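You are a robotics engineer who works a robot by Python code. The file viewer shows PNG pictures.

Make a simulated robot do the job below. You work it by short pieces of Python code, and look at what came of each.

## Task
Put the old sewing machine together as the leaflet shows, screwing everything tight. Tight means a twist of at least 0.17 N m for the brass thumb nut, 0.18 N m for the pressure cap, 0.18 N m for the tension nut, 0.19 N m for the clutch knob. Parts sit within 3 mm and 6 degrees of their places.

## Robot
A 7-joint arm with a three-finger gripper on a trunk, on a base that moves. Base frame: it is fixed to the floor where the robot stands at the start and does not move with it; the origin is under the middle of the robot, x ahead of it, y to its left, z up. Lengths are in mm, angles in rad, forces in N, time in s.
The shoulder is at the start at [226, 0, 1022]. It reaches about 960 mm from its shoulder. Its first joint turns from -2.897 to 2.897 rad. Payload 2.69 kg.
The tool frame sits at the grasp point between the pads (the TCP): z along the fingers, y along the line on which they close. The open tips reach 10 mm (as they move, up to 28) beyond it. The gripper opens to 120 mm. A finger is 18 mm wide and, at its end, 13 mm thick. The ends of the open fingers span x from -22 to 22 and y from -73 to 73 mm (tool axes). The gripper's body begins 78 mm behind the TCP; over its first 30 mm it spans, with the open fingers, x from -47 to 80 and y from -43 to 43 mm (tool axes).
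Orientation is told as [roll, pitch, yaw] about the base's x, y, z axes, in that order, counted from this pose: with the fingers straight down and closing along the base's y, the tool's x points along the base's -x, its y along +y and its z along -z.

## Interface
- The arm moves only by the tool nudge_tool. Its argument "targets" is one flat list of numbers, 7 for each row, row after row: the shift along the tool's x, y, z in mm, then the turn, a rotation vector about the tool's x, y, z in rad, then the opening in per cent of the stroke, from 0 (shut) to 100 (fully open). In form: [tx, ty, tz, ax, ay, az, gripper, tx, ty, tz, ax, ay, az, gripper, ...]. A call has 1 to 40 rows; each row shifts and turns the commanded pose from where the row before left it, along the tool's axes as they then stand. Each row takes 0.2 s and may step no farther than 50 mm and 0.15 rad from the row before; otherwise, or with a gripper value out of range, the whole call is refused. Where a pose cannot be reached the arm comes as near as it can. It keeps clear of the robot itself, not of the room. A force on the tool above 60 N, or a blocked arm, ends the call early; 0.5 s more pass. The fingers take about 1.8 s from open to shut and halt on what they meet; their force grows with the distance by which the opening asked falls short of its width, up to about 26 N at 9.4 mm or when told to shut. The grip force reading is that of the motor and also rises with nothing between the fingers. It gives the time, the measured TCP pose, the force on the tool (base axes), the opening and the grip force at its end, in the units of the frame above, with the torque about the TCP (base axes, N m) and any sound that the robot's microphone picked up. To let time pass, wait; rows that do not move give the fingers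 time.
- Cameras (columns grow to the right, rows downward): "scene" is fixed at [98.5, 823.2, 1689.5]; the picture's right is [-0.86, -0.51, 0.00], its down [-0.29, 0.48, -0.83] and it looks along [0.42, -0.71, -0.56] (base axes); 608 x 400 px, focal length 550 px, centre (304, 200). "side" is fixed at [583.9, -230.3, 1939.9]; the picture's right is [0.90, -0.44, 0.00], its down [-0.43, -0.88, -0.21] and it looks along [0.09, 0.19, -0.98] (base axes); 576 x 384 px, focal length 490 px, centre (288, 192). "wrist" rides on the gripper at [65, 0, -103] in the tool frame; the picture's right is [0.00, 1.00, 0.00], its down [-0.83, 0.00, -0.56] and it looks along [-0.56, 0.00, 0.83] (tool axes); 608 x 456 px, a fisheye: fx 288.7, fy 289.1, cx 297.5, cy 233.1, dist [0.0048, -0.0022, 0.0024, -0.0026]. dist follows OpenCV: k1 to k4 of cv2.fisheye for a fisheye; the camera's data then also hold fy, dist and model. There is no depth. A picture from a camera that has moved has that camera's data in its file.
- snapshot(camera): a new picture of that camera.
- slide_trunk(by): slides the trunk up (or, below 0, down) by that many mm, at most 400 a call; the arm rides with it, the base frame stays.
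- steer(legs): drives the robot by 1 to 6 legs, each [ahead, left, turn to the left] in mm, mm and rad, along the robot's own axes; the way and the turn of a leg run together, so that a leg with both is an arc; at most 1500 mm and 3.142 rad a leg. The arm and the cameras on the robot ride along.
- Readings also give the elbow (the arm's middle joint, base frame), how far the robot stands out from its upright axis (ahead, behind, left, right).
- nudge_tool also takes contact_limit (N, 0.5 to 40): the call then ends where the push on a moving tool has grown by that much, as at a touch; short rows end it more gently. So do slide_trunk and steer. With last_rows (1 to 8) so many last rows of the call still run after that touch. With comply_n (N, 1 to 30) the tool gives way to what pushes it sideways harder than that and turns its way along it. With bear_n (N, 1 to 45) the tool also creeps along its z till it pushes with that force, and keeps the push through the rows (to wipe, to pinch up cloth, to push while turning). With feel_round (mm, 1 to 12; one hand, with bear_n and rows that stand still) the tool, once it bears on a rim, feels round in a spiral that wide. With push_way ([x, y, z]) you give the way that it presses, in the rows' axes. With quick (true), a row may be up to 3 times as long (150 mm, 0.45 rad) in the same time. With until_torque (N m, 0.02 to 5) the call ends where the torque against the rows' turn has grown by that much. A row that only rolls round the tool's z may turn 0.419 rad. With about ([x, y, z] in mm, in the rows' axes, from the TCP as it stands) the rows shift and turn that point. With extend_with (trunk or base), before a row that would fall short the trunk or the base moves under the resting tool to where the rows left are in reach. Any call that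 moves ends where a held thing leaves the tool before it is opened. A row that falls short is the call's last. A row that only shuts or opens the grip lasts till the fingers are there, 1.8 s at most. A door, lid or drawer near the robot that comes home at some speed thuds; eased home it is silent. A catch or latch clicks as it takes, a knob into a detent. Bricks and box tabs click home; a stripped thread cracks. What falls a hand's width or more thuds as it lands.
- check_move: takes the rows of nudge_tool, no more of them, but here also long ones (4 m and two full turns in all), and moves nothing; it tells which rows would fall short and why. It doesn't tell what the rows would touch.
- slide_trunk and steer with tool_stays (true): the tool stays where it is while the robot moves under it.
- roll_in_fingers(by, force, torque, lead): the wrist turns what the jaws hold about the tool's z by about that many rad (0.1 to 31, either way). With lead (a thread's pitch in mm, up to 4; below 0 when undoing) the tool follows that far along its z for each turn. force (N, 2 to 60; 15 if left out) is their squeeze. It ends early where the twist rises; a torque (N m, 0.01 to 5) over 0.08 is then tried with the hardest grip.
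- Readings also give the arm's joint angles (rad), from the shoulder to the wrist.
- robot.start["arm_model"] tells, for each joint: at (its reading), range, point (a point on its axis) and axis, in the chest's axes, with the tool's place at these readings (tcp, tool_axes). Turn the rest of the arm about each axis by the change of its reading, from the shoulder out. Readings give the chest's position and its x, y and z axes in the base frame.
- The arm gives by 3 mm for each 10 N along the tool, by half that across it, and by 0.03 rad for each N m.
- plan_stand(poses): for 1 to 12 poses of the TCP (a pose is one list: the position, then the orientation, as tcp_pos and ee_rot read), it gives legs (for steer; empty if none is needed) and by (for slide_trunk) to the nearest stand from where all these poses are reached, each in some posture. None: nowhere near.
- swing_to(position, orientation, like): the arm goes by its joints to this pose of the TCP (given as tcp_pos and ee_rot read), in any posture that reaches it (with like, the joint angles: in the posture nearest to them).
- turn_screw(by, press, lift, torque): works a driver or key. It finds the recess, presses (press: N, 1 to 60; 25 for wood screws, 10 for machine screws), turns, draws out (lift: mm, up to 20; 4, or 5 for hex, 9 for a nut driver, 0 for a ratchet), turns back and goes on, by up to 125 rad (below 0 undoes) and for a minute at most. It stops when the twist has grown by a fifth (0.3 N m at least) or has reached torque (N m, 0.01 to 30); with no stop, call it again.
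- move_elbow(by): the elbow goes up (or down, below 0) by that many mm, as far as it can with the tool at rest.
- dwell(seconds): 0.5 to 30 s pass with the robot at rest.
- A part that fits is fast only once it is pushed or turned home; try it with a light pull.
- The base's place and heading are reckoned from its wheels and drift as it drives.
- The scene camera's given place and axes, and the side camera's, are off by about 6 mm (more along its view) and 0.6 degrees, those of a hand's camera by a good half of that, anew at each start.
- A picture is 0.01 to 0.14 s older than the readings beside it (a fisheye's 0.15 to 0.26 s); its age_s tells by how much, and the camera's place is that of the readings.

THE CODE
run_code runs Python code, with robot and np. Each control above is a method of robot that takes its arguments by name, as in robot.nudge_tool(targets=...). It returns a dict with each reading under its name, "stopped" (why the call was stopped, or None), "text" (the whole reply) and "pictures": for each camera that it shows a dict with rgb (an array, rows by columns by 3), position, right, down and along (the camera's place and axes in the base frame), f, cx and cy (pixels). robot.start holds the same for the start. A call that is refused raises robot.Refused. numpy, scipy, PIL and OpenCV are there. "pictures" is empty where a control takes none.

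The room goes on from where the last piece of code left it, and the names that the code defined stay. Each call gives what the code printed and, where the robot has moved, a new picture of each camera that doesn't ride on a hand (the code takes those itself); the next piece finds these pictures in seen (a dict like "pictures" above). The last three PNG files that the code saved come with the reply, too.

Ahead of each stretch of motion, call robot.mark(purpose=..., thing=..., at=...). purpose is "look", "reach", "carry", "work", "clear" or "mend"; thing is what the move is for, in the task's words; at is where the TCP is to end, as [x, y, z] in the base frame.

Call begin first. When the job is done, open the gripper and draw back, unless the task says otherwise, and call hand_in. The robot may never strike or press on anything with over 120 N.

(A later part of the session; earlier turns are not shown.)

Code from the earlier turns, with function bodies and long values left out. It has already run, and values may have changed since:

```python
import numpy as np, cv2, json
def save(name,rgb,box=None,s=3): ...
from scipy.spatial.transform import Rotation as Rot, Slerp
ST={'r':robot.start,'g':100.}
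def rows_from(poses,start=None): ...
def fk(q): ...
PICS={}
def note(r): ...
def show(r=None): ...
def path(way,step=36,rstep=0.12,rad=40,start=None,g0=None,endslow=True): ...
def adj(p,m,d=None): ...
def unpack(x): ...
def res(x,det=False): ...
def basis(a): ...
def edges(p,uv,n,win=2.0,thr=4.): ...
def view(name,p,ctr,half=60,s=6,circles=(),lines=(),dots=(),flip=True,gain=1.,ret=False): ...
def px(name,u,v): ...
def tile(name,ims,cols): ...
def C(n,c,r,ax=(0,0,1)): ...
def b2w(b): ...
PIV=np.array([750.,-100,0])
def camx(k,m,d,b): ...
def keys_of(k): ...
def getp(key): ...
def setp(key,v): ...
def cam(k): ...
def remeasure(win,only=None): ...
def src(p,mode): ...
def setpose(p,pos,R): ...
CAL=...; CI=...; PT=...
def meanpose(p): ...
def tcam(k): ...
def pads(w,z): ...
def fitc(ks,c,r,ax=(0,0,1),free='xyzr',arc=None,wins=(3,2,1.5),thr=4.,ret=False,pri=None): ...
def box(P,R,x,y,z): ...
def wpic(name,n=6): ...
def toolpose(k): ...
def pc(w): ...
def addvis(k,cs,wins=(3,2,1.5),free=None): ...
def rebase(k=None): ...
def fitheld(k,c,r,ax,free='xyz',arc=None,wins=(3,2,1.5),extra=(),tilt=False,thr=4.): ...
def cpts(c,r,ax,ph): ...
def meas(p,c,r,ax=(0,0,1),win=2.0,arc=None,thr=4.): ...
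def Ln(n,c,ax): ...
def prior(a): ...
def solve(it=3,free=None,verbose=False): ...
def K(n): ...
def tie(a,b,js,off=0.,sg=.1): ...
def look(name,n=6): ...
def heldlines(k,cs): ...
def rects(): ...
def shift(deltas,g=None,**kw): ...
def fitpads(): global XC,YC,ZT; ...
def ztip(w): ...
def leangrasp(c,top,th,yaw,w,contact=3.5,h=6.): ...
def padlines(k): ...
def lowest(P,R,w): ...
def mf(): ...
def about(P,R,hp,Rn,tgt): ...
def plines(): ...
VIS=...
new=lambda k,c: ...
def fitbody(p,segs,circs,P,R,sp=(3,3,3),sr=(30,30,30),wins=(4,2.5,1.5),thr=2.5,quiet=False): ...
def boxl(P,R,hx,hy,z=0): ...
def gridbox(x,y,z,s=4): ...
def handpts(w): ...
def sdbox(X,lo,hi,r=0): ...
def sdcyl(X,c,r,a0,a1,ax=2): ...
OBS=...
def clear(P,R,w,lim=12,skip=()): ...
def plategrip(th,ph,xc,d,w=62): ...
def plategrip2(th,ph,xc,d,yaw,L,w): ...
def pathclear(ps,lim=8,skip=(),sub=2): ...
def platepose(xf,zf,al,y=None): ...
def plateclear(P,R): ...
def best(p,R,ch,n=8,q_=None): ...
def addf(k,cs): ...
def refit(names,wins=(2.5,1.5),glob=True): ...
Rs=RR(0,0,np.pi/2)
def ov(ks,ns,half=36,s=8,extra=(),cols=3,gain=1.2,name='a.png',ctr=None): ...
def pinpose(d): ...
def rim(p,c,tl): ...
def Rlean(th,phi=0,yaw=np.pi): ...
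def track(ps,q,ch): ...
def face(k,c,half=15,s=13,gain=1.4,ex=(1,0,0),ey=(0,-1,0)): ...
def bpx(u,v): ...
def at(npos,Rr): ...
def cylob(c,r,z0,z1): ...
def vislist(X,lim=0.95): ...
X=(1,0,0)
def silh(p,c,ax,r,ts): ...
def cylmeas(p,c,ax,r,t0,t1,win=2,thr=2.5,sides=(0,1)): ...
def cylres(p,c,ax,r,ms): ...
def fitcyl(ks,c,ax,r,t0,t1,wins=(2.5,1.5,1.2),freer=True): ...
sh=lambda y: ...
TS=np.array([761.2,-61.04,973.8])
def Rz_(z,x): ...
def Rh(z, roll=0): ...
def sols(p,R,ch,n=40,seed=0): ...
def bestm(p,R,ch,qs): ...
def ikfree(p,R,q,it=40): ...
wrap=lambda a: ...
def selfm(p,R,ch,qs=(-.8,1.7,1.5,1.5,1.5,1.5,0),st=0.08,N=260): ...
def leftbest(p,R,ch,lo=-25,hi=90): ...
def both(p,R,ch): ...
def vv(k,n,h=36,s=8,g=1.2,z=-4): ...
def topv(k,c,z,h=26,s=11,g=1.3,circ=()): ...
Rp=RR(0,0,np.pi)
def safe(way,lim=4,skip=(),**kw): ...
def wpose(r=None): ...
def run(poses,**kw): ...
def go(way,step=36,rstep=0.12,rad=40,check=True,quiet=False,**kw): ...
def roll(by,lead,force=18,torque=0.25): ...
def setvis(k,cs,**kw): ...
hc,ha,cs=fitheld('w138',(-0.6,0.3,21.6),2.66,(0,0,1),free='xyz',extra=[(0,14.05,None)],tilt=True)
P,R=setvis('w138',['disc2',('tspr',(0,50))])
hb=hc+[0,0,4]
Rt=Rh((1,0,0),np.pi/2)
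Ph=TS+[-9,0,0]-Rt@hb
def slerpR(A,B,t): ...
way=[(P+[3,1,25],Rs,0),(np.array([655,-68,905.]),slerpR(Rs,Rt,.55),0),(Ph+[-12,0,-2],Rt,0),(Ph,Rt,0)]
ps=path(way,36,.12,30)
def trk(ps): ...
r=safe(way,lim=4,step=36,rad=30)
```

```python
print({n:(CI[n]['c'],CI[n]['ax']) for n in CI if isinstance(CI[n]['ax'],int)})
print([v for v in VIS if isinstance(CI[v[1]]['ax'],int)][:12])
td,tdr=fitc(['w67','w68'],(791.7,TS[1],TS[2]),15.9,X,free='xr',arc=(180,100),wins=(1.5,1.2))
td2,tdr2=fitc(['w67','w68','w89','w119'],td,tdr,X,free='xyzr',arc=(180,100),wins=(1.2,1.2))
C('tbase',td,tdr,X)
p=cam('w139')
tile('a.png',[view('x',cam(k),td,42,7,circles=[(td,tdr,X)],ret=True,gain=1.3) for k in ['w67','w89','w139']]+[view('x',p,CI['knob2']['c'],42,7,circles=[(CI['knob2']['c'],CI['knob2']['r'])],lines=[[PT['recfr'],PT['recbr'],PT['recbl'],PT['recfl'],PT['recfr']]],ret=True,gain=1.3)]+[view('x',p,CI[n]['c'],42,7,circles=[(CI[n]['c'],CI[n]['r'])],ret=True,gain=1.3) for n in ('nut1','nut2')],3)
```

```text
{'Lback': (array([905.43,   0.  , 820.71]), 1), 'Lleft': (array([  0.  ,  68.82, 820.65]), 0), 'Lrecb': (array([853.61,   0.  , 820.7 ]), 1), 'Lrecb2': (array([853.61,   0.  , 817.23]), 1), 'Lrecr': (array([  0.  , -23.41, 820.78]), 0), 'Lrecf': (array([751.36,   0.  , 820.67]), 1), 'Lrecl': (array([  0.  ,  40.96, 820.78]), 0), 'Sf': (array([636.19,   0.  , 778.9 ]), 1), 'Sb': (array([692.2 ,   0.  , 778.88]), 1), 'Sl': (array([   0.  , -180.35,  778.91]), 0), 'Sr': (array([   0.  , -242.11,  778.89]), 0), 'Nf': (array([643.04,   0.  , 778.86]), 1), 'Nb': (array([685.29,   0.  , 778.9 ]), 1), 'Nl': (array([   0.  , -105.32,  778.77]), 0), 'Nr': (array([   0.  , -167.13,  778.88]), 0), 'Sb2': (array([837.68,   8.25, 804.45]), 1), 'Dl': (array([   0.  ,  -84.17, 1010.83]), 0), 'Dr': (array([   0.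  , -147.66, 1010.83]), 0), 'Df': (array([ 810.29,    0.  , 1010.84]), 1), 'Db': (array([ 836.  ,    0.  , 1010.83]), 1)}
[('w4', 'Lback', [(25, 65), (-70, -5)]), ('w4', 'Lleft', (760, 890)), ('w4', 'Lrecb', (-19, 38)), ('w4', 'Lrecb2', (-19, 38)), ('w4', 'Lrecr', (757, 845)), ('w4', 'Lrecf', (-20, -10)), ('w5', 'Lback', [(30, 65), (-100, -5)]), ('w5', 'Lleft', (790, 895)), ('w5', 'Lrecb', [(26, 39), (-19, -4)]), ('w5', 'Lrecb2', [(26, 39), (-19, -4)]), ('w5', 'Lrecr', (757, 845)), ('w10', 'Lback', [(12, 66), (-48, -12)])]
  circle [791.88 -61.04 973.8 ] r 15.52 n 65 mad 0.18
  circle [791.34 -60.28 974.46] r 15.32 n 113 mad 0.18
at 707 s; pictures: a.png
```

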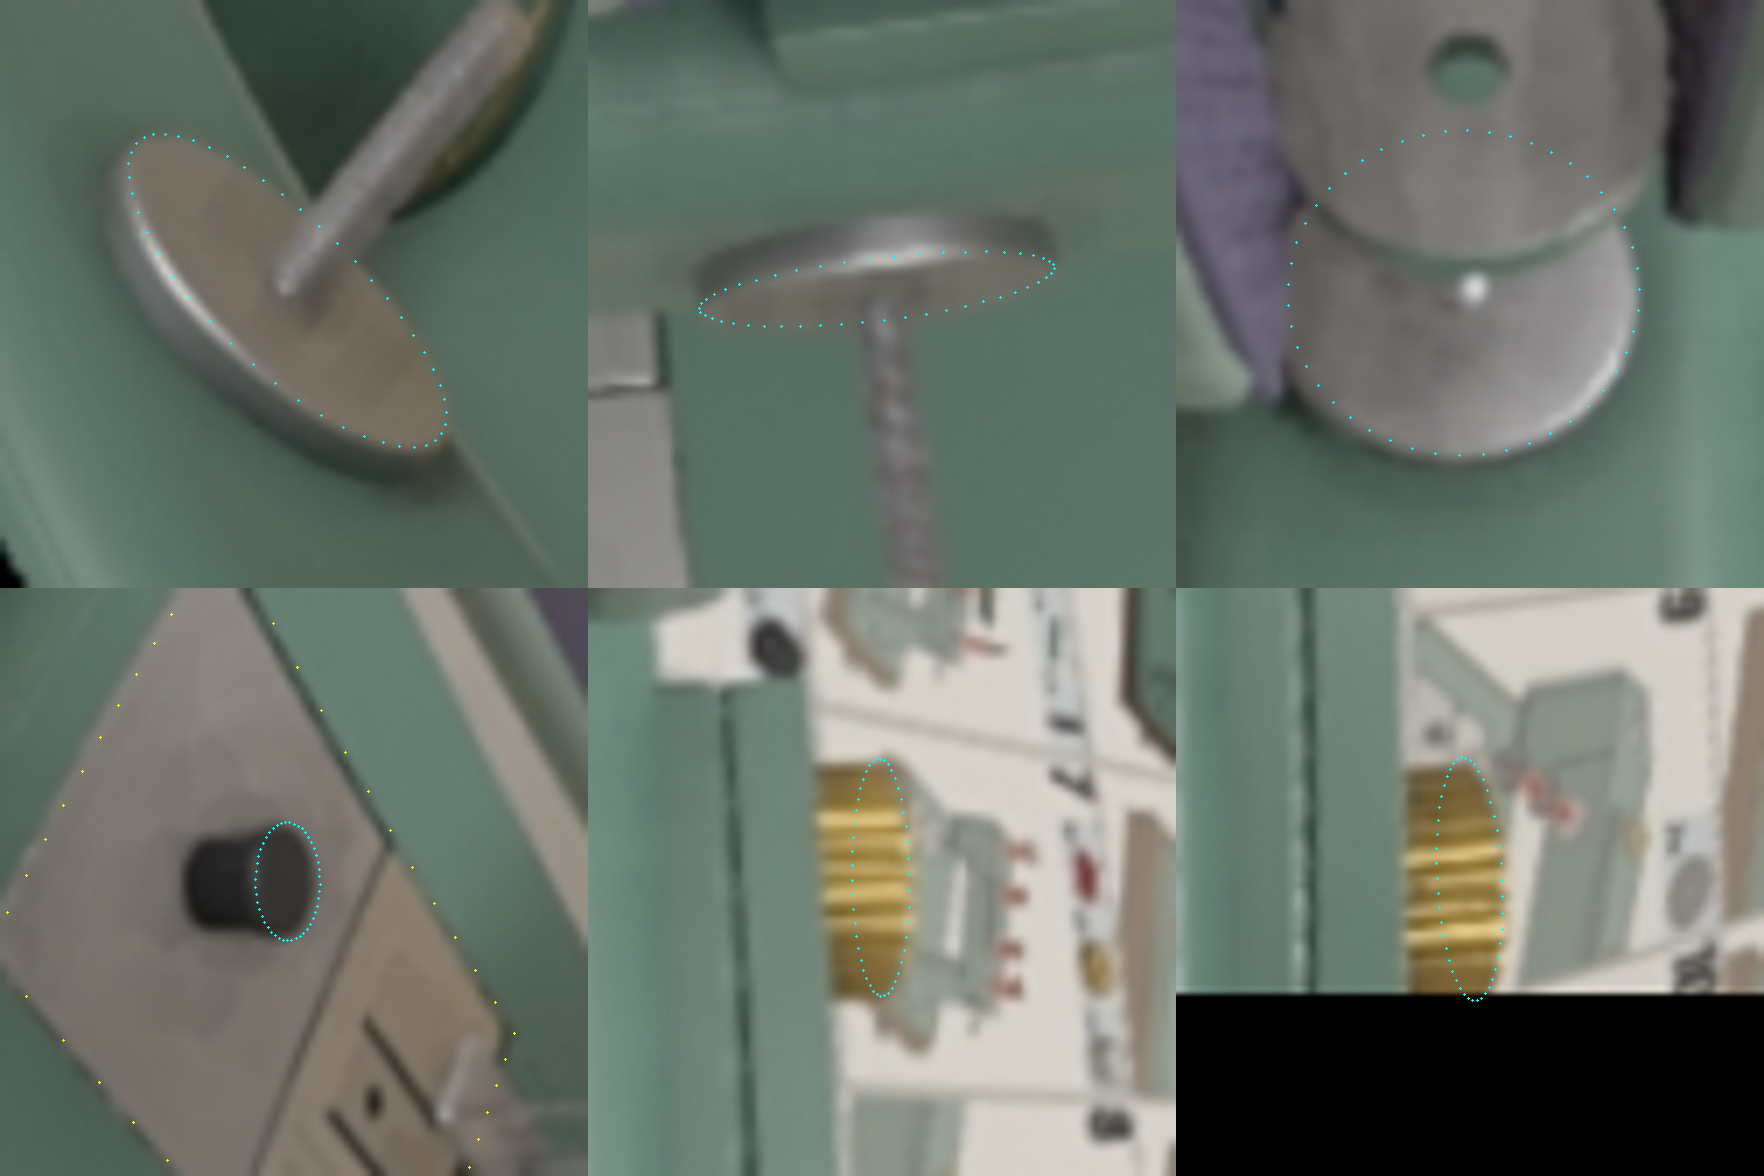

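```python
TEN=['knob2',('nut1',(0,75)),('Lrecl',(756,805)),('Lrecf',(-18,36)),('Lrecr',(756,848)),('Lback',(-150,-30))]
P,R=setvis('w139',TEN)
tb,tbr,e=fitc('w139',(792.6,TS[1],TS[2]),15.9,X,free='yzr',arc=[(0,60),(90,22),(-90,22)],wins=(2,1.5),ret=True)
h2,ha,cs=fitheld('w139',hc,2.66,(0,0,1),free='xy',extra=[(0,14.05,None)])
h3,ha,cs=fitheld('w139',hc,2.66,(0,0,1),free='xyz',extra=[(0,14.05,None)],tilt=True)
print('disc far face',P+R@(h2+[0,0,4]),TS)
view('a.png',cam('w139'),tb+[-15,0,0],50,10,circles=[(tb,tbr,X),(P+R@h2,14.05,X),(P+R@h2,2.66,X),(TS,2.4,X),(np.r_[791.8,TS[1:]],2.4,X)],dots=[e],gain=1.2)
```

```text
w139 d [ 0.71  0.36  0.56 -0.12  1.17 -1.35] [('knob2', 18, 0.2), ('nut1', 12, 0.37), ('Lrecl', 17, 0.02), ('Lrecf', 29, 0.14), ('Lrecr', 39, 0.76), ('Lback', 40, 0.08)]
  tool [725.81 -62.9  976.09] rot err [-2.27 -1.53  2.51]
  circle [792.6  -61.26 973.95] r 15.50 n 38 mad 0.13
  held [-0.64  0.76 22.75] r 2.66 axis [  0.   0. 100.] n 94 mad 0.21
  held [-0.38  0.7  22.22] r 2.66 axis [ 1.01  2.28 99.97] n 95 mad 0.19
disc far face [752.56 -62.2  975.38] [761.2  -61.04 973.8 ]
at 707 s; pictures: a.png
```

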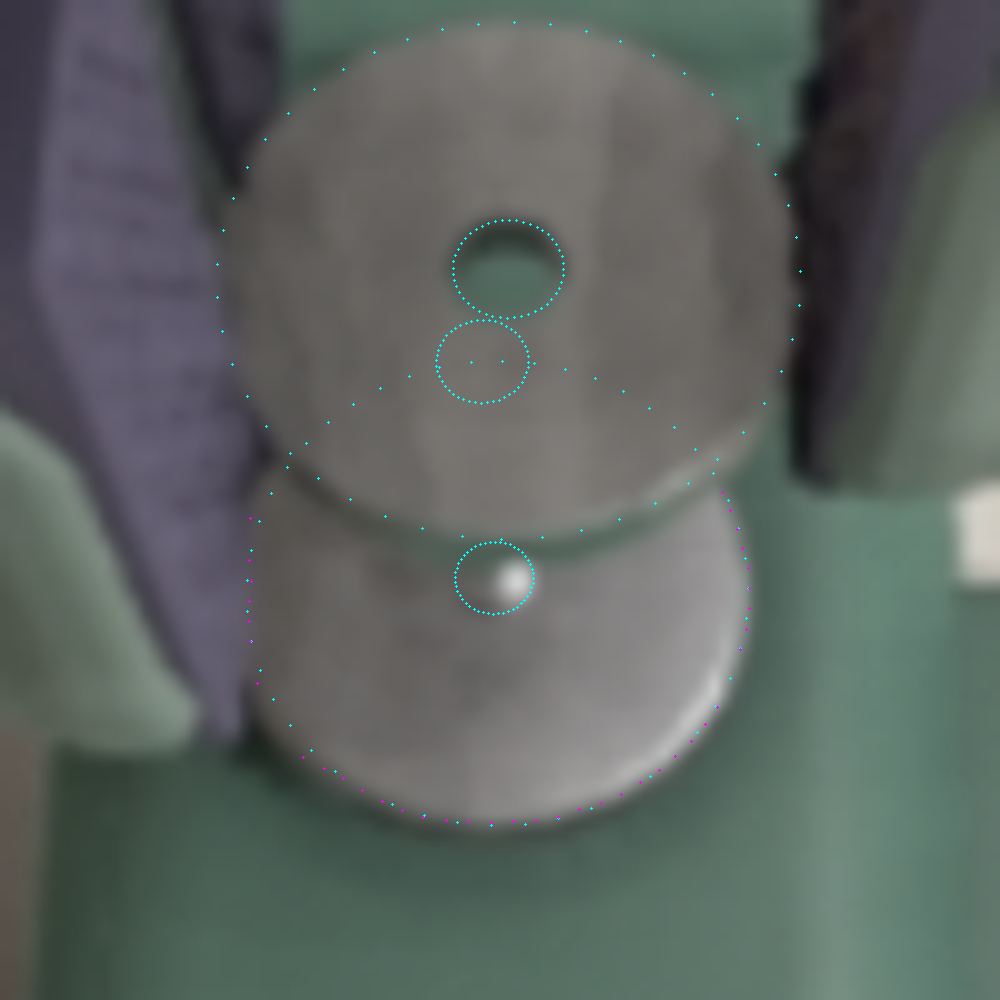

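```python
TS=np.array([761.2,-61.05,973.75]); C('tb2',(792.6,-61.1,973.8),15.65,X)
hc=np.array([-0.55,0.74,22.5]); hb=hc+[0,0,4]
rebase('w139'); d=TS-(P+R@hb); print(d)
r=shift([(2.5,d[1],d[2]),(2.3,0,0),(1.6,0,0)],contact_limit=2.5)
look('w140'); print(mf())
TEN=['knob2',('nut1',(0,75)),('Lrecl',(756,805)),('Lrecf',(-18,36)),('Lback',(-150,-30)),('tb2',(0,70))]
P,R=setvis('w140',TEN); print('disc far face',P+R@hb,TS)
view('a.png',cam('w140'),tb+[-15,0,0],50,10,circles=[(CI['tb2']['c'],15.65,X),(P+R@hc,14.05,X),(P+R@hc,2.66,X),(TS,2.4,X),(np.r_[791.8,TS[1:]],2.4,X)],gain=1.2)
```

```text
[ 8.89  1.24 -1.64]
t 708.3 tcp [731.2, -53.9, 974.0] rot [-1.574, 0.0, 1.576] F [-0.8, -0.2, -0.5] T [0.02, 0.03, 0.0] w 26.6 gf 26.0 stop None
   q [-1.92, 0.845, 1.393, 2.327, 2.4, 0.609, 1.288] elb [185.0, -31.9, 789.5] chest [148.8, -298.8, 1022.2]
    ["joints allow a turn about the tool's z of: [2.443, -4.887]"]
[0.02 0.11 0.21]
w140 d [ 1.29 -0.77  0.2   1.94  1.7   0.68] [('knob2', 19, 0.27), ('nut1', 14, 0.46), ('Lrecl', 22, 1.12), ('Lrecf', 29, 0.16), ('Lback', 40, 0.08), ('tb2', 30, 0.21)]
  tool [732.08 -60.59 974.45] rot err [4.27 0.4  1.81]
disc far face [758.57 -59.92 973.74] [761.2  -61.05 973.75]
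at 709 s; pictures: scene, side, a.png
```

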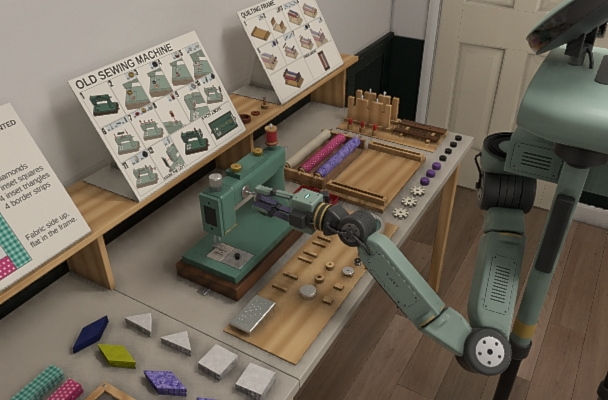

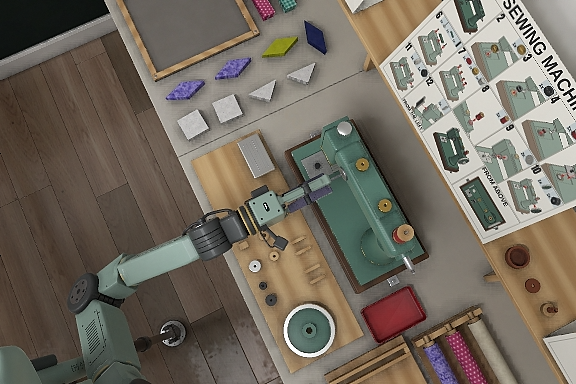

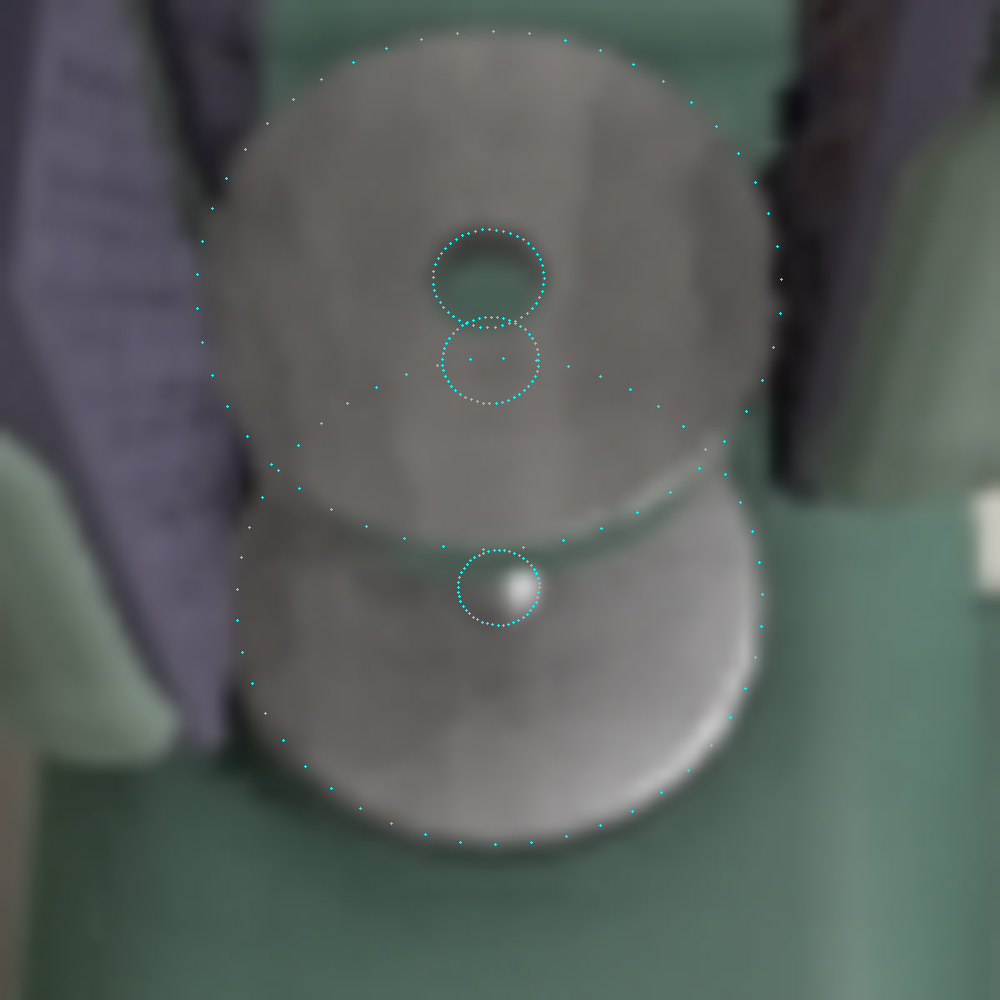

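```python
rebase('w140')
r=shift([(0.6,-0.9,0),(0.6,0,0)]+[(1.0,0,0)]*7,contact_limit=2.5)
look('w141'); print(mf())
P,R=setvis('w141',TEN); 
h3,ha,cs=fitheld('w141',hc,2.66,(0,0,1),free='xyz',extra=[(0,14.05,None)],tilt=True)
print('disc far face',P+R@hb,TS)
view('a.png',cam('w141'),tb+[-15,0,0],50,10,circles=[(CI['tb2']['c'],15.65,X),(P+R@hc,14.05,X),(P+R@hc,2.66,X),(TS,2.4,X)],gain=1.2)
```

```text
t 711.1 tcp [739.8, -55.7, 974.7] rot [-1.574, 0.002, 1.576] F [-0.6, -0.3, -0.9] T [0.01, -0.02, -0.03] w 26.6 gf 26.0 stop None
   q [-1.89, 0.843, 1.379, 2.311, 2.414, 0.614, 1.281] elb [195.1, -31.0, 786.9] chest [148.8, -298.8, 1022.2]
    ["joints allow a turn about the tool's z of: [2.443, -4.887]"]
[ 0.01 -0.5  -0.06]
w141 d [ 0.35 -0.03  0.03  3.13  1.58  1.  ] [('knob2', 21, 0.23), ('nut1', 15, 0.49), ('Lrecl', 23, 1.28), ('Lrecf', 29, 0.07), ('Lback', 40, 0.06), ('tb2', 29, 0.17)]
  tool [739.75 -61.41 974.78] rot err [-0.74  0.24  0.54]
  held [-0.45  0.76 22.32] r 2.66 axis [ 0.17  1.44 99.99] n 93 mad 0.16
disc far face [766.25 -60.73 974.06] [761.2  -61.05 973.75]
at 712 s; pictures: scene, side, a.png
```

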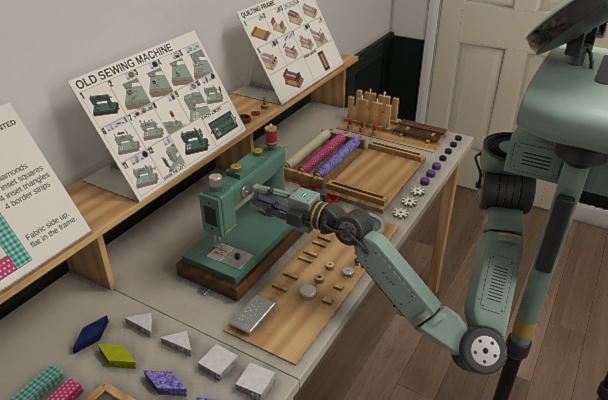

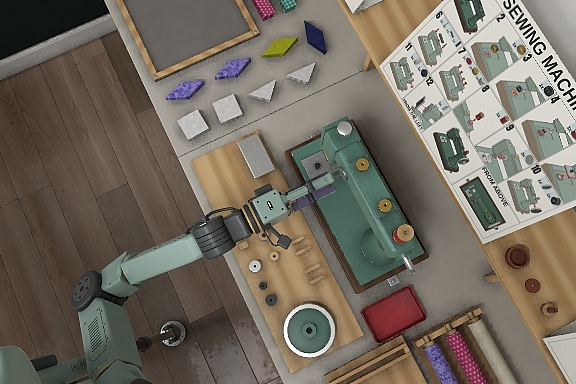

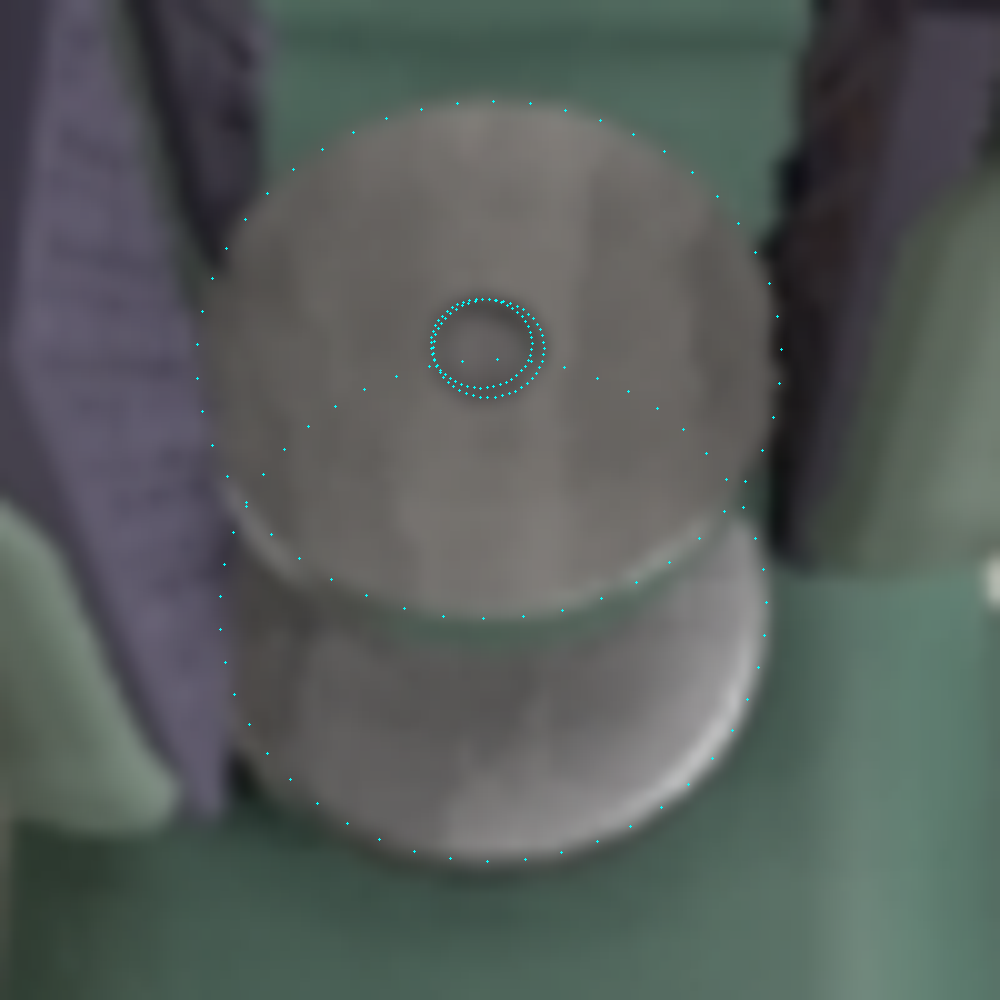

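```python
P0=ST['cmd'][0]+[0,-0.15,-0.15]; R0_=ST['cmd'][1]
r=run([(P0+[x,0,0],R0_,0) for x in (3,7,11,15,19,22,24,25.5,27,28.2,29.4)],contact_limit=4); show(r)
look('w142'); print(mf())
TEN2=['knob2',('nut1',(0,75)),('Lrecf',(-18,36)),('Lback',(-150,-30))]
P,R=setvis('w142',TEN2); 
h3,ha,cs=fitheld('w142',hc,2.66,(0,0,1),free='xyz',extra=[(0,14.05,None)],tilt=True)
print('disc far face',P+R@hb,TS)
save('a.png',PICS['w142']['rgb'][::-1,::-1],s=2.5)
```

```text
t 713.9 tcp [763.2, -56.4, 973.0] rot [-1.574, 0.002, 1.576] F [0.1, -1.0, 0.4] T [0.01, -0.01, -0.02] w 26.6 gf 26.3 stop stopped in row 9: the force on the tool changed by as much as was asked; the commanded pose now lies on the row's line, as far along as the tool got
   q [-1.803, 0.838, 1.342, 2.257, 2.456, 0.616, 1.265] elb [218.5, -25.4, 789.6] chest [148.8, -298.8, 1022.2]
    ["joints allow a turn about the tool's z of: [2.443, -4.887]", "stopped in row 9: the force on the tool changed by as much as was asked; the commanded pose now lies on the row's line, as far along as the tool got"]
[-0.33 -0.07  0.14]
w142 d [ 0.21  0.8   0.32  1.1  -0.21 -0.15] [('knob2', 22, 0.16), ('nut1', 17, 0.28), ('Lrecf', 31, 0.05), ('Lback', 40, 0.08)]
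  tool [763.15 -61.46 973.69] rot err [ 1.47  0.73 -0.13]
  held [-1.02  0.7  23.41] r 2.66 axis [-2.94  2.68 99.92] n 82 mad 0.16
disc far face [789.65 -60.82 973.01] [761.2  -61.05 973.75]
at 714 s; pictures: scene, side, a.png
```

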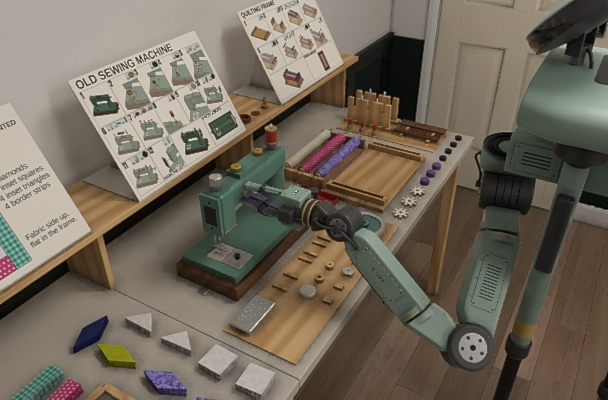

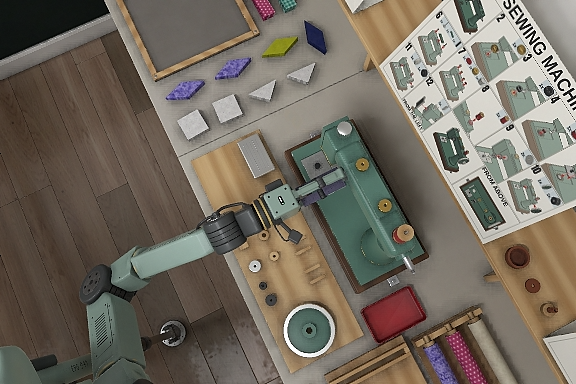

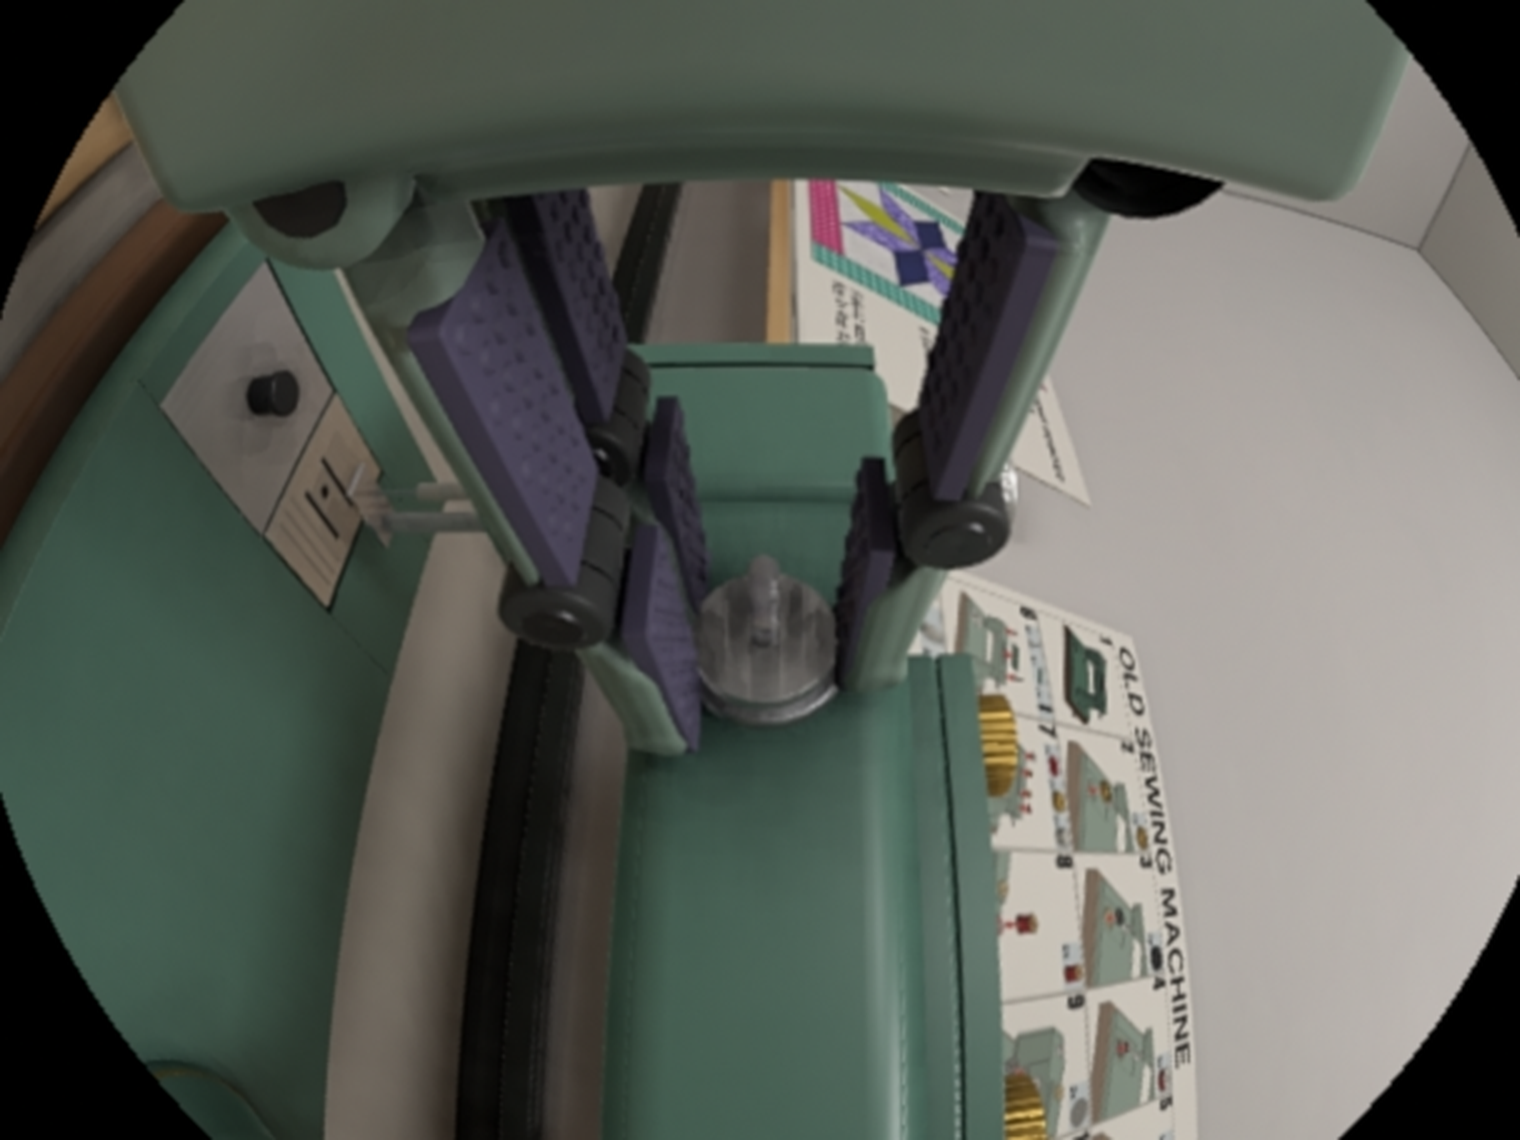

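```python
rebase('w142')
robot.mark(purpose='work',thing='tension disc',at=[765,-61,974])
r=shift([(0,0.1,0.4),(0,0,0),(0,0,0)],bear_n=3)
print(wpose()[0])
robot.mark(purpose='clear',thing='tension disc',at=[715,-62,974])
P,R=ST['cmd']
r=shift([(-0.8,0,0,pc(31)),(-1,0,0,pc(38))])
look('w143'); P,R=setvis('w143',TEN2); 
cd,rd=fitc('w143',(787.7,TS[1],TS[2]-0.3),14.05,X,free='xz',wins=(2,1.5))
view('a.png',cam('w143'),cd,50,10,circles=[(cd,rd,X),(CI['tb2']['c'],15.65,X),(TS,2.4,X)],gain=1.3)
```

```text
t 715.1 tcp [762.7, -56.5, 974.9] rot [-1.572, 0.0, 1.576] F [-3.2, 0.5, -1.6] T [-0.03, 0.07, 0.01] w 26.6 gf 26.0 stop None
   q [-1.799, 0.843, 1.339, 2.257, 2.452, 0.62, 1.264] elb [218.8, -21.1, 788.6] chest [148.5, -298.8, 1022.2]
    ['mean force: [-3.06, -0.84, -0.77]', "joints allow a turn about the tool's z of: [2.443, -4.887]"]
[762.59 -62.96 974.9 ]
t 716.2 tcp [762.8, -56.5, 975.1] rot [-1.572, 0.0, 1.576] F [0.2, -0.4, -0.6] T [0.01, 0.0, -0.01] w 38.4 gf 0.2 stop None
   q [-1.799, 0.843, 1.339, 2.257, 2.452, 0.621, 1.264] elb [219.1, -23.2, 788.2] chest [148.8, -298.8, 1022.2]
    ["joints allow a turn about the tool's z of: [2.443, -4.887]"]
w143 d [ 0.55  1.31 -0.22  0.58  0.48 -0.38] [('knob2', 22, 0.18), ('nut1', 17, 0.34), ('Lrecf', 31, 0.05), ('Lback', 40, 0.07)]
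  tool [763.1  -61.35 974.8 ] rot err [ 0.54  1.43 -0.28]
  circle [784.69 -61.05 972.49] r 14.05 n 78 mad 0.16
at 717 s; pictures: scene, side, a.png
```

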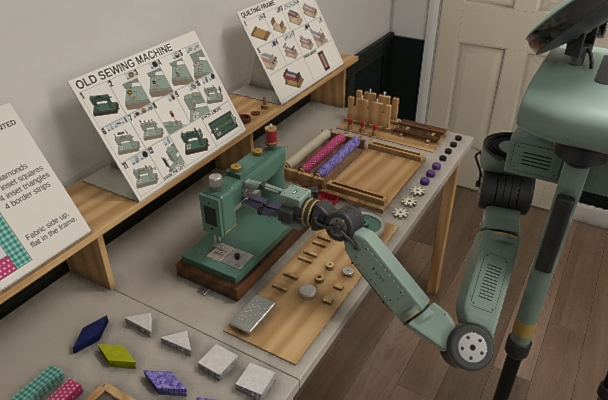

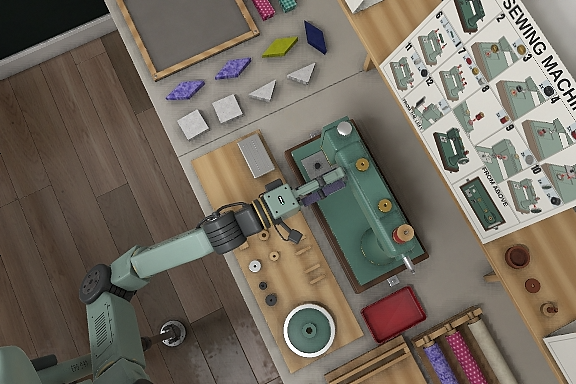

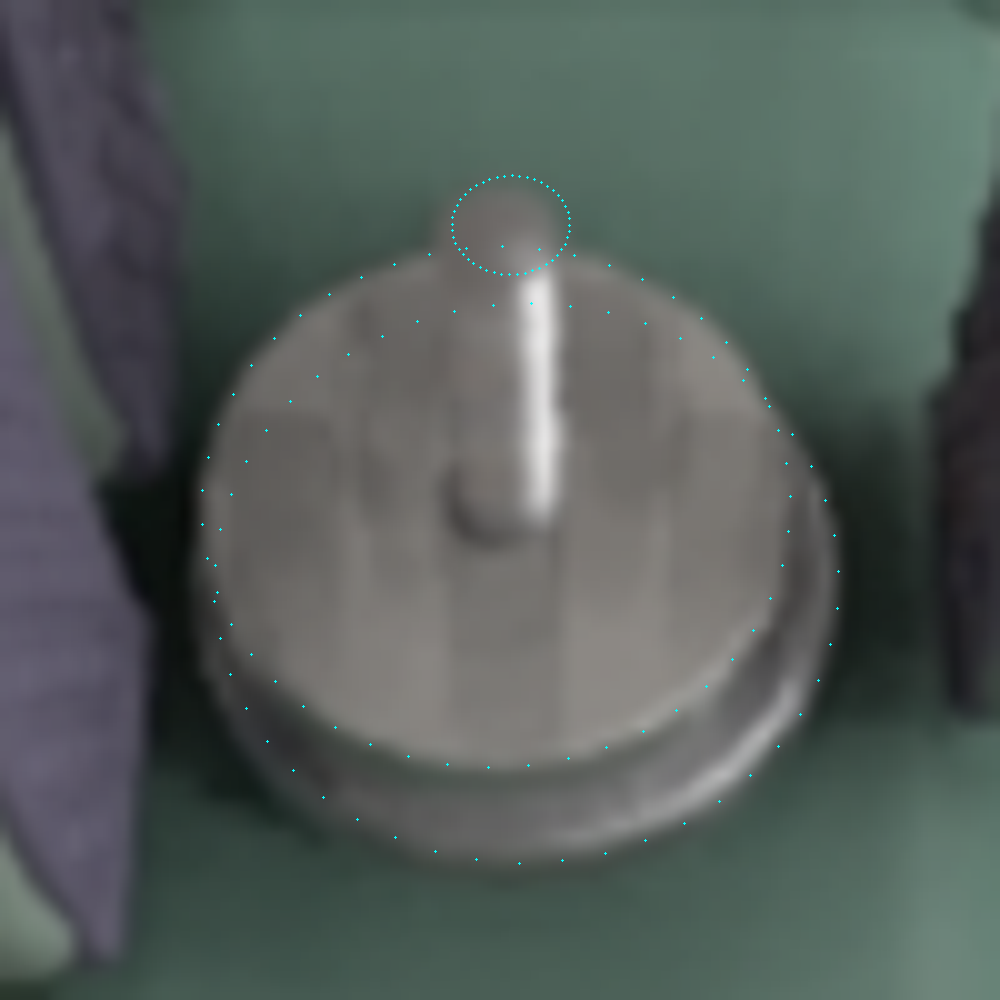

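```python
C('ttip',(761.4,-61.05,973.7),2.3,X)
P,R=setvis('w143',TEN2+[('tb2',(0,95))])
rebase('w143'); P,R=ST['cmd']; g=pc(38)
d2=CI['disc2']['c']
Pg=np.array([d2[0],d2[1],0])-Rp@np.array([-0.7,0.7,0]); Pg[2]=801.0
robot.mark(purpose='reach',thing='tension disc',at=Pg.tolist())
way=[(P+[-42,0,0],Rt,g),(np.array([650,-85,925.]),slerpR(Rt,Rp,.45),g),(Pg+[8,4,50],Rp,g),(Pg+[0,0,17],Rp,g)]
ps=path(way,38,.13,25); print(len(ps),pathclear(ps,6)); trk(ps[::1]) if False else None
r=safe(way,lim=3,step=38,rstep=.13,rad=25)
look('w144'); P,R=setvis('w144',['disc2','tspr','sstand','clutch_o','hub_o'])
save('a.png',PICS['w144']['rgb'][::-1,::-1],s=2.5)
```

```text
w143 d [0.79 0.99 0.02 0.85 1.68 0.67] [('knob2', 22, 0.18), ('nut1', 17, 0.44), ('Lrecf', 31, 0.06), ('Lback', 40, 0.05), ('tb2', 39, 0.26)]
  tool [763.27 -61.56 974.94] rot err [0.81 2.64 0.77]
20 []
Traceback (most recent call last):
  File "code222", line 9, in <module>
    r=safe(way,lim=3,step=38,rstep=.13,rad=25)
  File "code198", line 9, in safe
    return go(way,**kw)
  File "code199", line 18, in go
    if 'every row is in reach' not in t: raise RuntimeError(t)
                                         ^^^^^^^^^^^^^^^^^^^^^
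RuntimeError: would fall short: row 7 (row 7: joint 4 at its end (1 is at the shoulder); short by 7.0 mm and 0.07 rad; another posture of the arm reaches the last pose; with extend_with the robot looks for a place from which the rows are in reach)
at 717 s; pictures: scene, side
```

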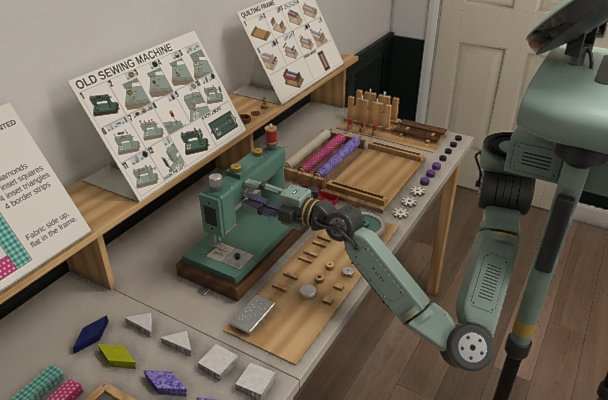

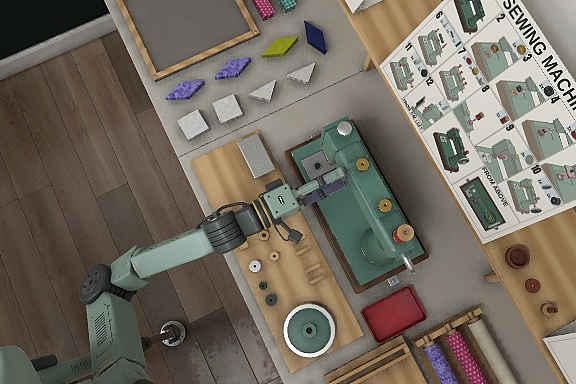

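```python
def Rtp(th,phi): return Rot.from_rotvec([0,-th,0]).as_matrix()@Rp@Rot.from_rotvec([0,0,phi]).as_matrix()
print(np.abs(Rtp(np.pi/2,np.pi/2)-Rt).max(),np.abs(Rtp(0,np.pi/2)-Rs).max())
H=np.pi/2
way=[(P+[-40,0,0],Rt,g),(np.array([690,-72,940.]),Rtp(.75*H,.8*H),g),(np.array([648,-92,902.]),Rtp(.5*H,.55*H),g),(np.array([600,-112,870.]),Rtp(.25*H,.28*H),g),(Pg+[6,2,45],Rp,g),(Pg+[0,0,17],Rp,g)]
ps=path(way,38,.13,25); print(len(ps),pathclear(ps,6)); trk(ps)
r=safe(way,lim=3,step=38,rstep=.13,rad=25)
look('w144'); P,R=setvis('w144',['disc2','tspr','sstand','clutch_o','hub_o'])
save('a.png',PICS['w144']['rgb'][::-1,::-1],s=2.5)
```

```text
2.220446049250313e-16 3.2162452993532727e-16
21 []
0.000 0.26 [-1.88  0.85  1.37  2.3   2.41  0.62  1.28] [198.85 -26.54 789.36]
0.000 0.21 [-1.95  0.86  1.39  2.36  2.36  0.67  1.26] [178.02 -29.45 791.38]
0.000 0.18 [-1.95  0.88  1.35  2.39  2.32  0.8   1.17] [177.74 -23.95 798.05]
0.000 0.16 [-1.93  0.91  1.32  2.41  2.27  0.91  1.08] [178.12 -16.07 807.95]
0.000 0.15 [-1.92  0.95  1.29  2.41  2.21  1.01  1.  ] [179.2   -7.19 819.82]
0.000 0.15 [-1.9   0.98  1.26  2.42  2.16  1.11  0.9 ] [181.95   0.32 830.12]
0.000 0.13 [-1.88  1.01  1.24  2.43  2.13  1.21  0.78] [186.33   6.79 839.05]
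0.000 0.13 [-1.86  1.03  1.22  2.44  2.09  1.3   0.66] [191.48  13.21 848.43]
0.000 0.13 [-1.83  1.06  1.2   2.43  2.04  1.39  0.56] [197.18  19.05 857.45]
0.000 0.14 [-1.81  1.08  1.19  2.42  1.99  1.46  0.46] [203.05  24.07 865.69]
0.000 0.14 [-1.79  1.11  1.18  2.43  1.96  1.54  0.33] [210.43  29.6  875.52]
0.000 0.14 [-1.76  1.14  1.17  2.42  1.92  1.62  0.21] [218.32  34.24 884.39]
0.000 0.15 [-1.73  1.16  1.17  2.41  1.87  1.69  0.09] [226.28  37.81 891.74]
0.000 0.17 [-1.71  1.18  1.17  2.4   1.82  1.75 -0.02] [233.84  40.34 897.32]
0.000 0.18 [-1.69  1.2   1.17  2.38  1.78  1.81 -0.14] [241.82  42.7  903.19]
0.000 0.14 [-1.66  1.22  1.18  2.37  1.74  1.87 -0.27] [251.18  45.28 910.68]
0.000 0.08 [-1.63  1.24  1.19  2.36  1.7   1.93 -0.39] [260.09  46.89 916.35]
0.000 0.03 [-1.61  1.25  1.21  2.34  1.65  1.97 -0.51] [268.05  47.68 920.16]
0.000 0.03 [-1.61  1.29  1.25  2.32  1.58  1.98 -0.63] [270.    51.52 934.66]
0.000 0.03 [-1.62  1.27  1.29  2.33  1.61  1.98 -0.66] [264.96  49.33 925.35]
0.000 0.04 [-1.64  1.25  1.33  2.34  1.64  1.96 -0.65] [259.3   47.31 917.65]
t 721.3 tcp [545.9, -127.1, 816.8] rot [0.001, -0.001, -3.138] F [0.4, -0.3, 0.3] T [0.02, 0.01, -0.01] w 38.4 gf 0.1 stop None
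   q [-1.689, 1.55, 1.478, 2.342, 1.518, 1.649, -0.654] elb [237.9, 62.1, 1022.6] chest [148.6, -297.7, 1025.2]
    ["joints allow a turn about the tool's z of: [3.665, -2.269]"]
   world [ 545.68 -133.2   816.8 ] err [-0.74 -1.31 -1.2 ] [-1.    1.    1.93]
w144 d [ 0.73  0.06 -0.29  0.4  -0.99  1.57] [('disc2', 74, 0.15), ('tspr', 19, 0.39), ('sstand', 67, 0.19), ('clutch_o', 89, 0.18), ('hub_o', 54, 0.12)]
  tool [ 546.34 -132.34  816.74] rot err [-2.63 -0.27  1.58]
at 722 s; pictures: scene, side, a.png
```

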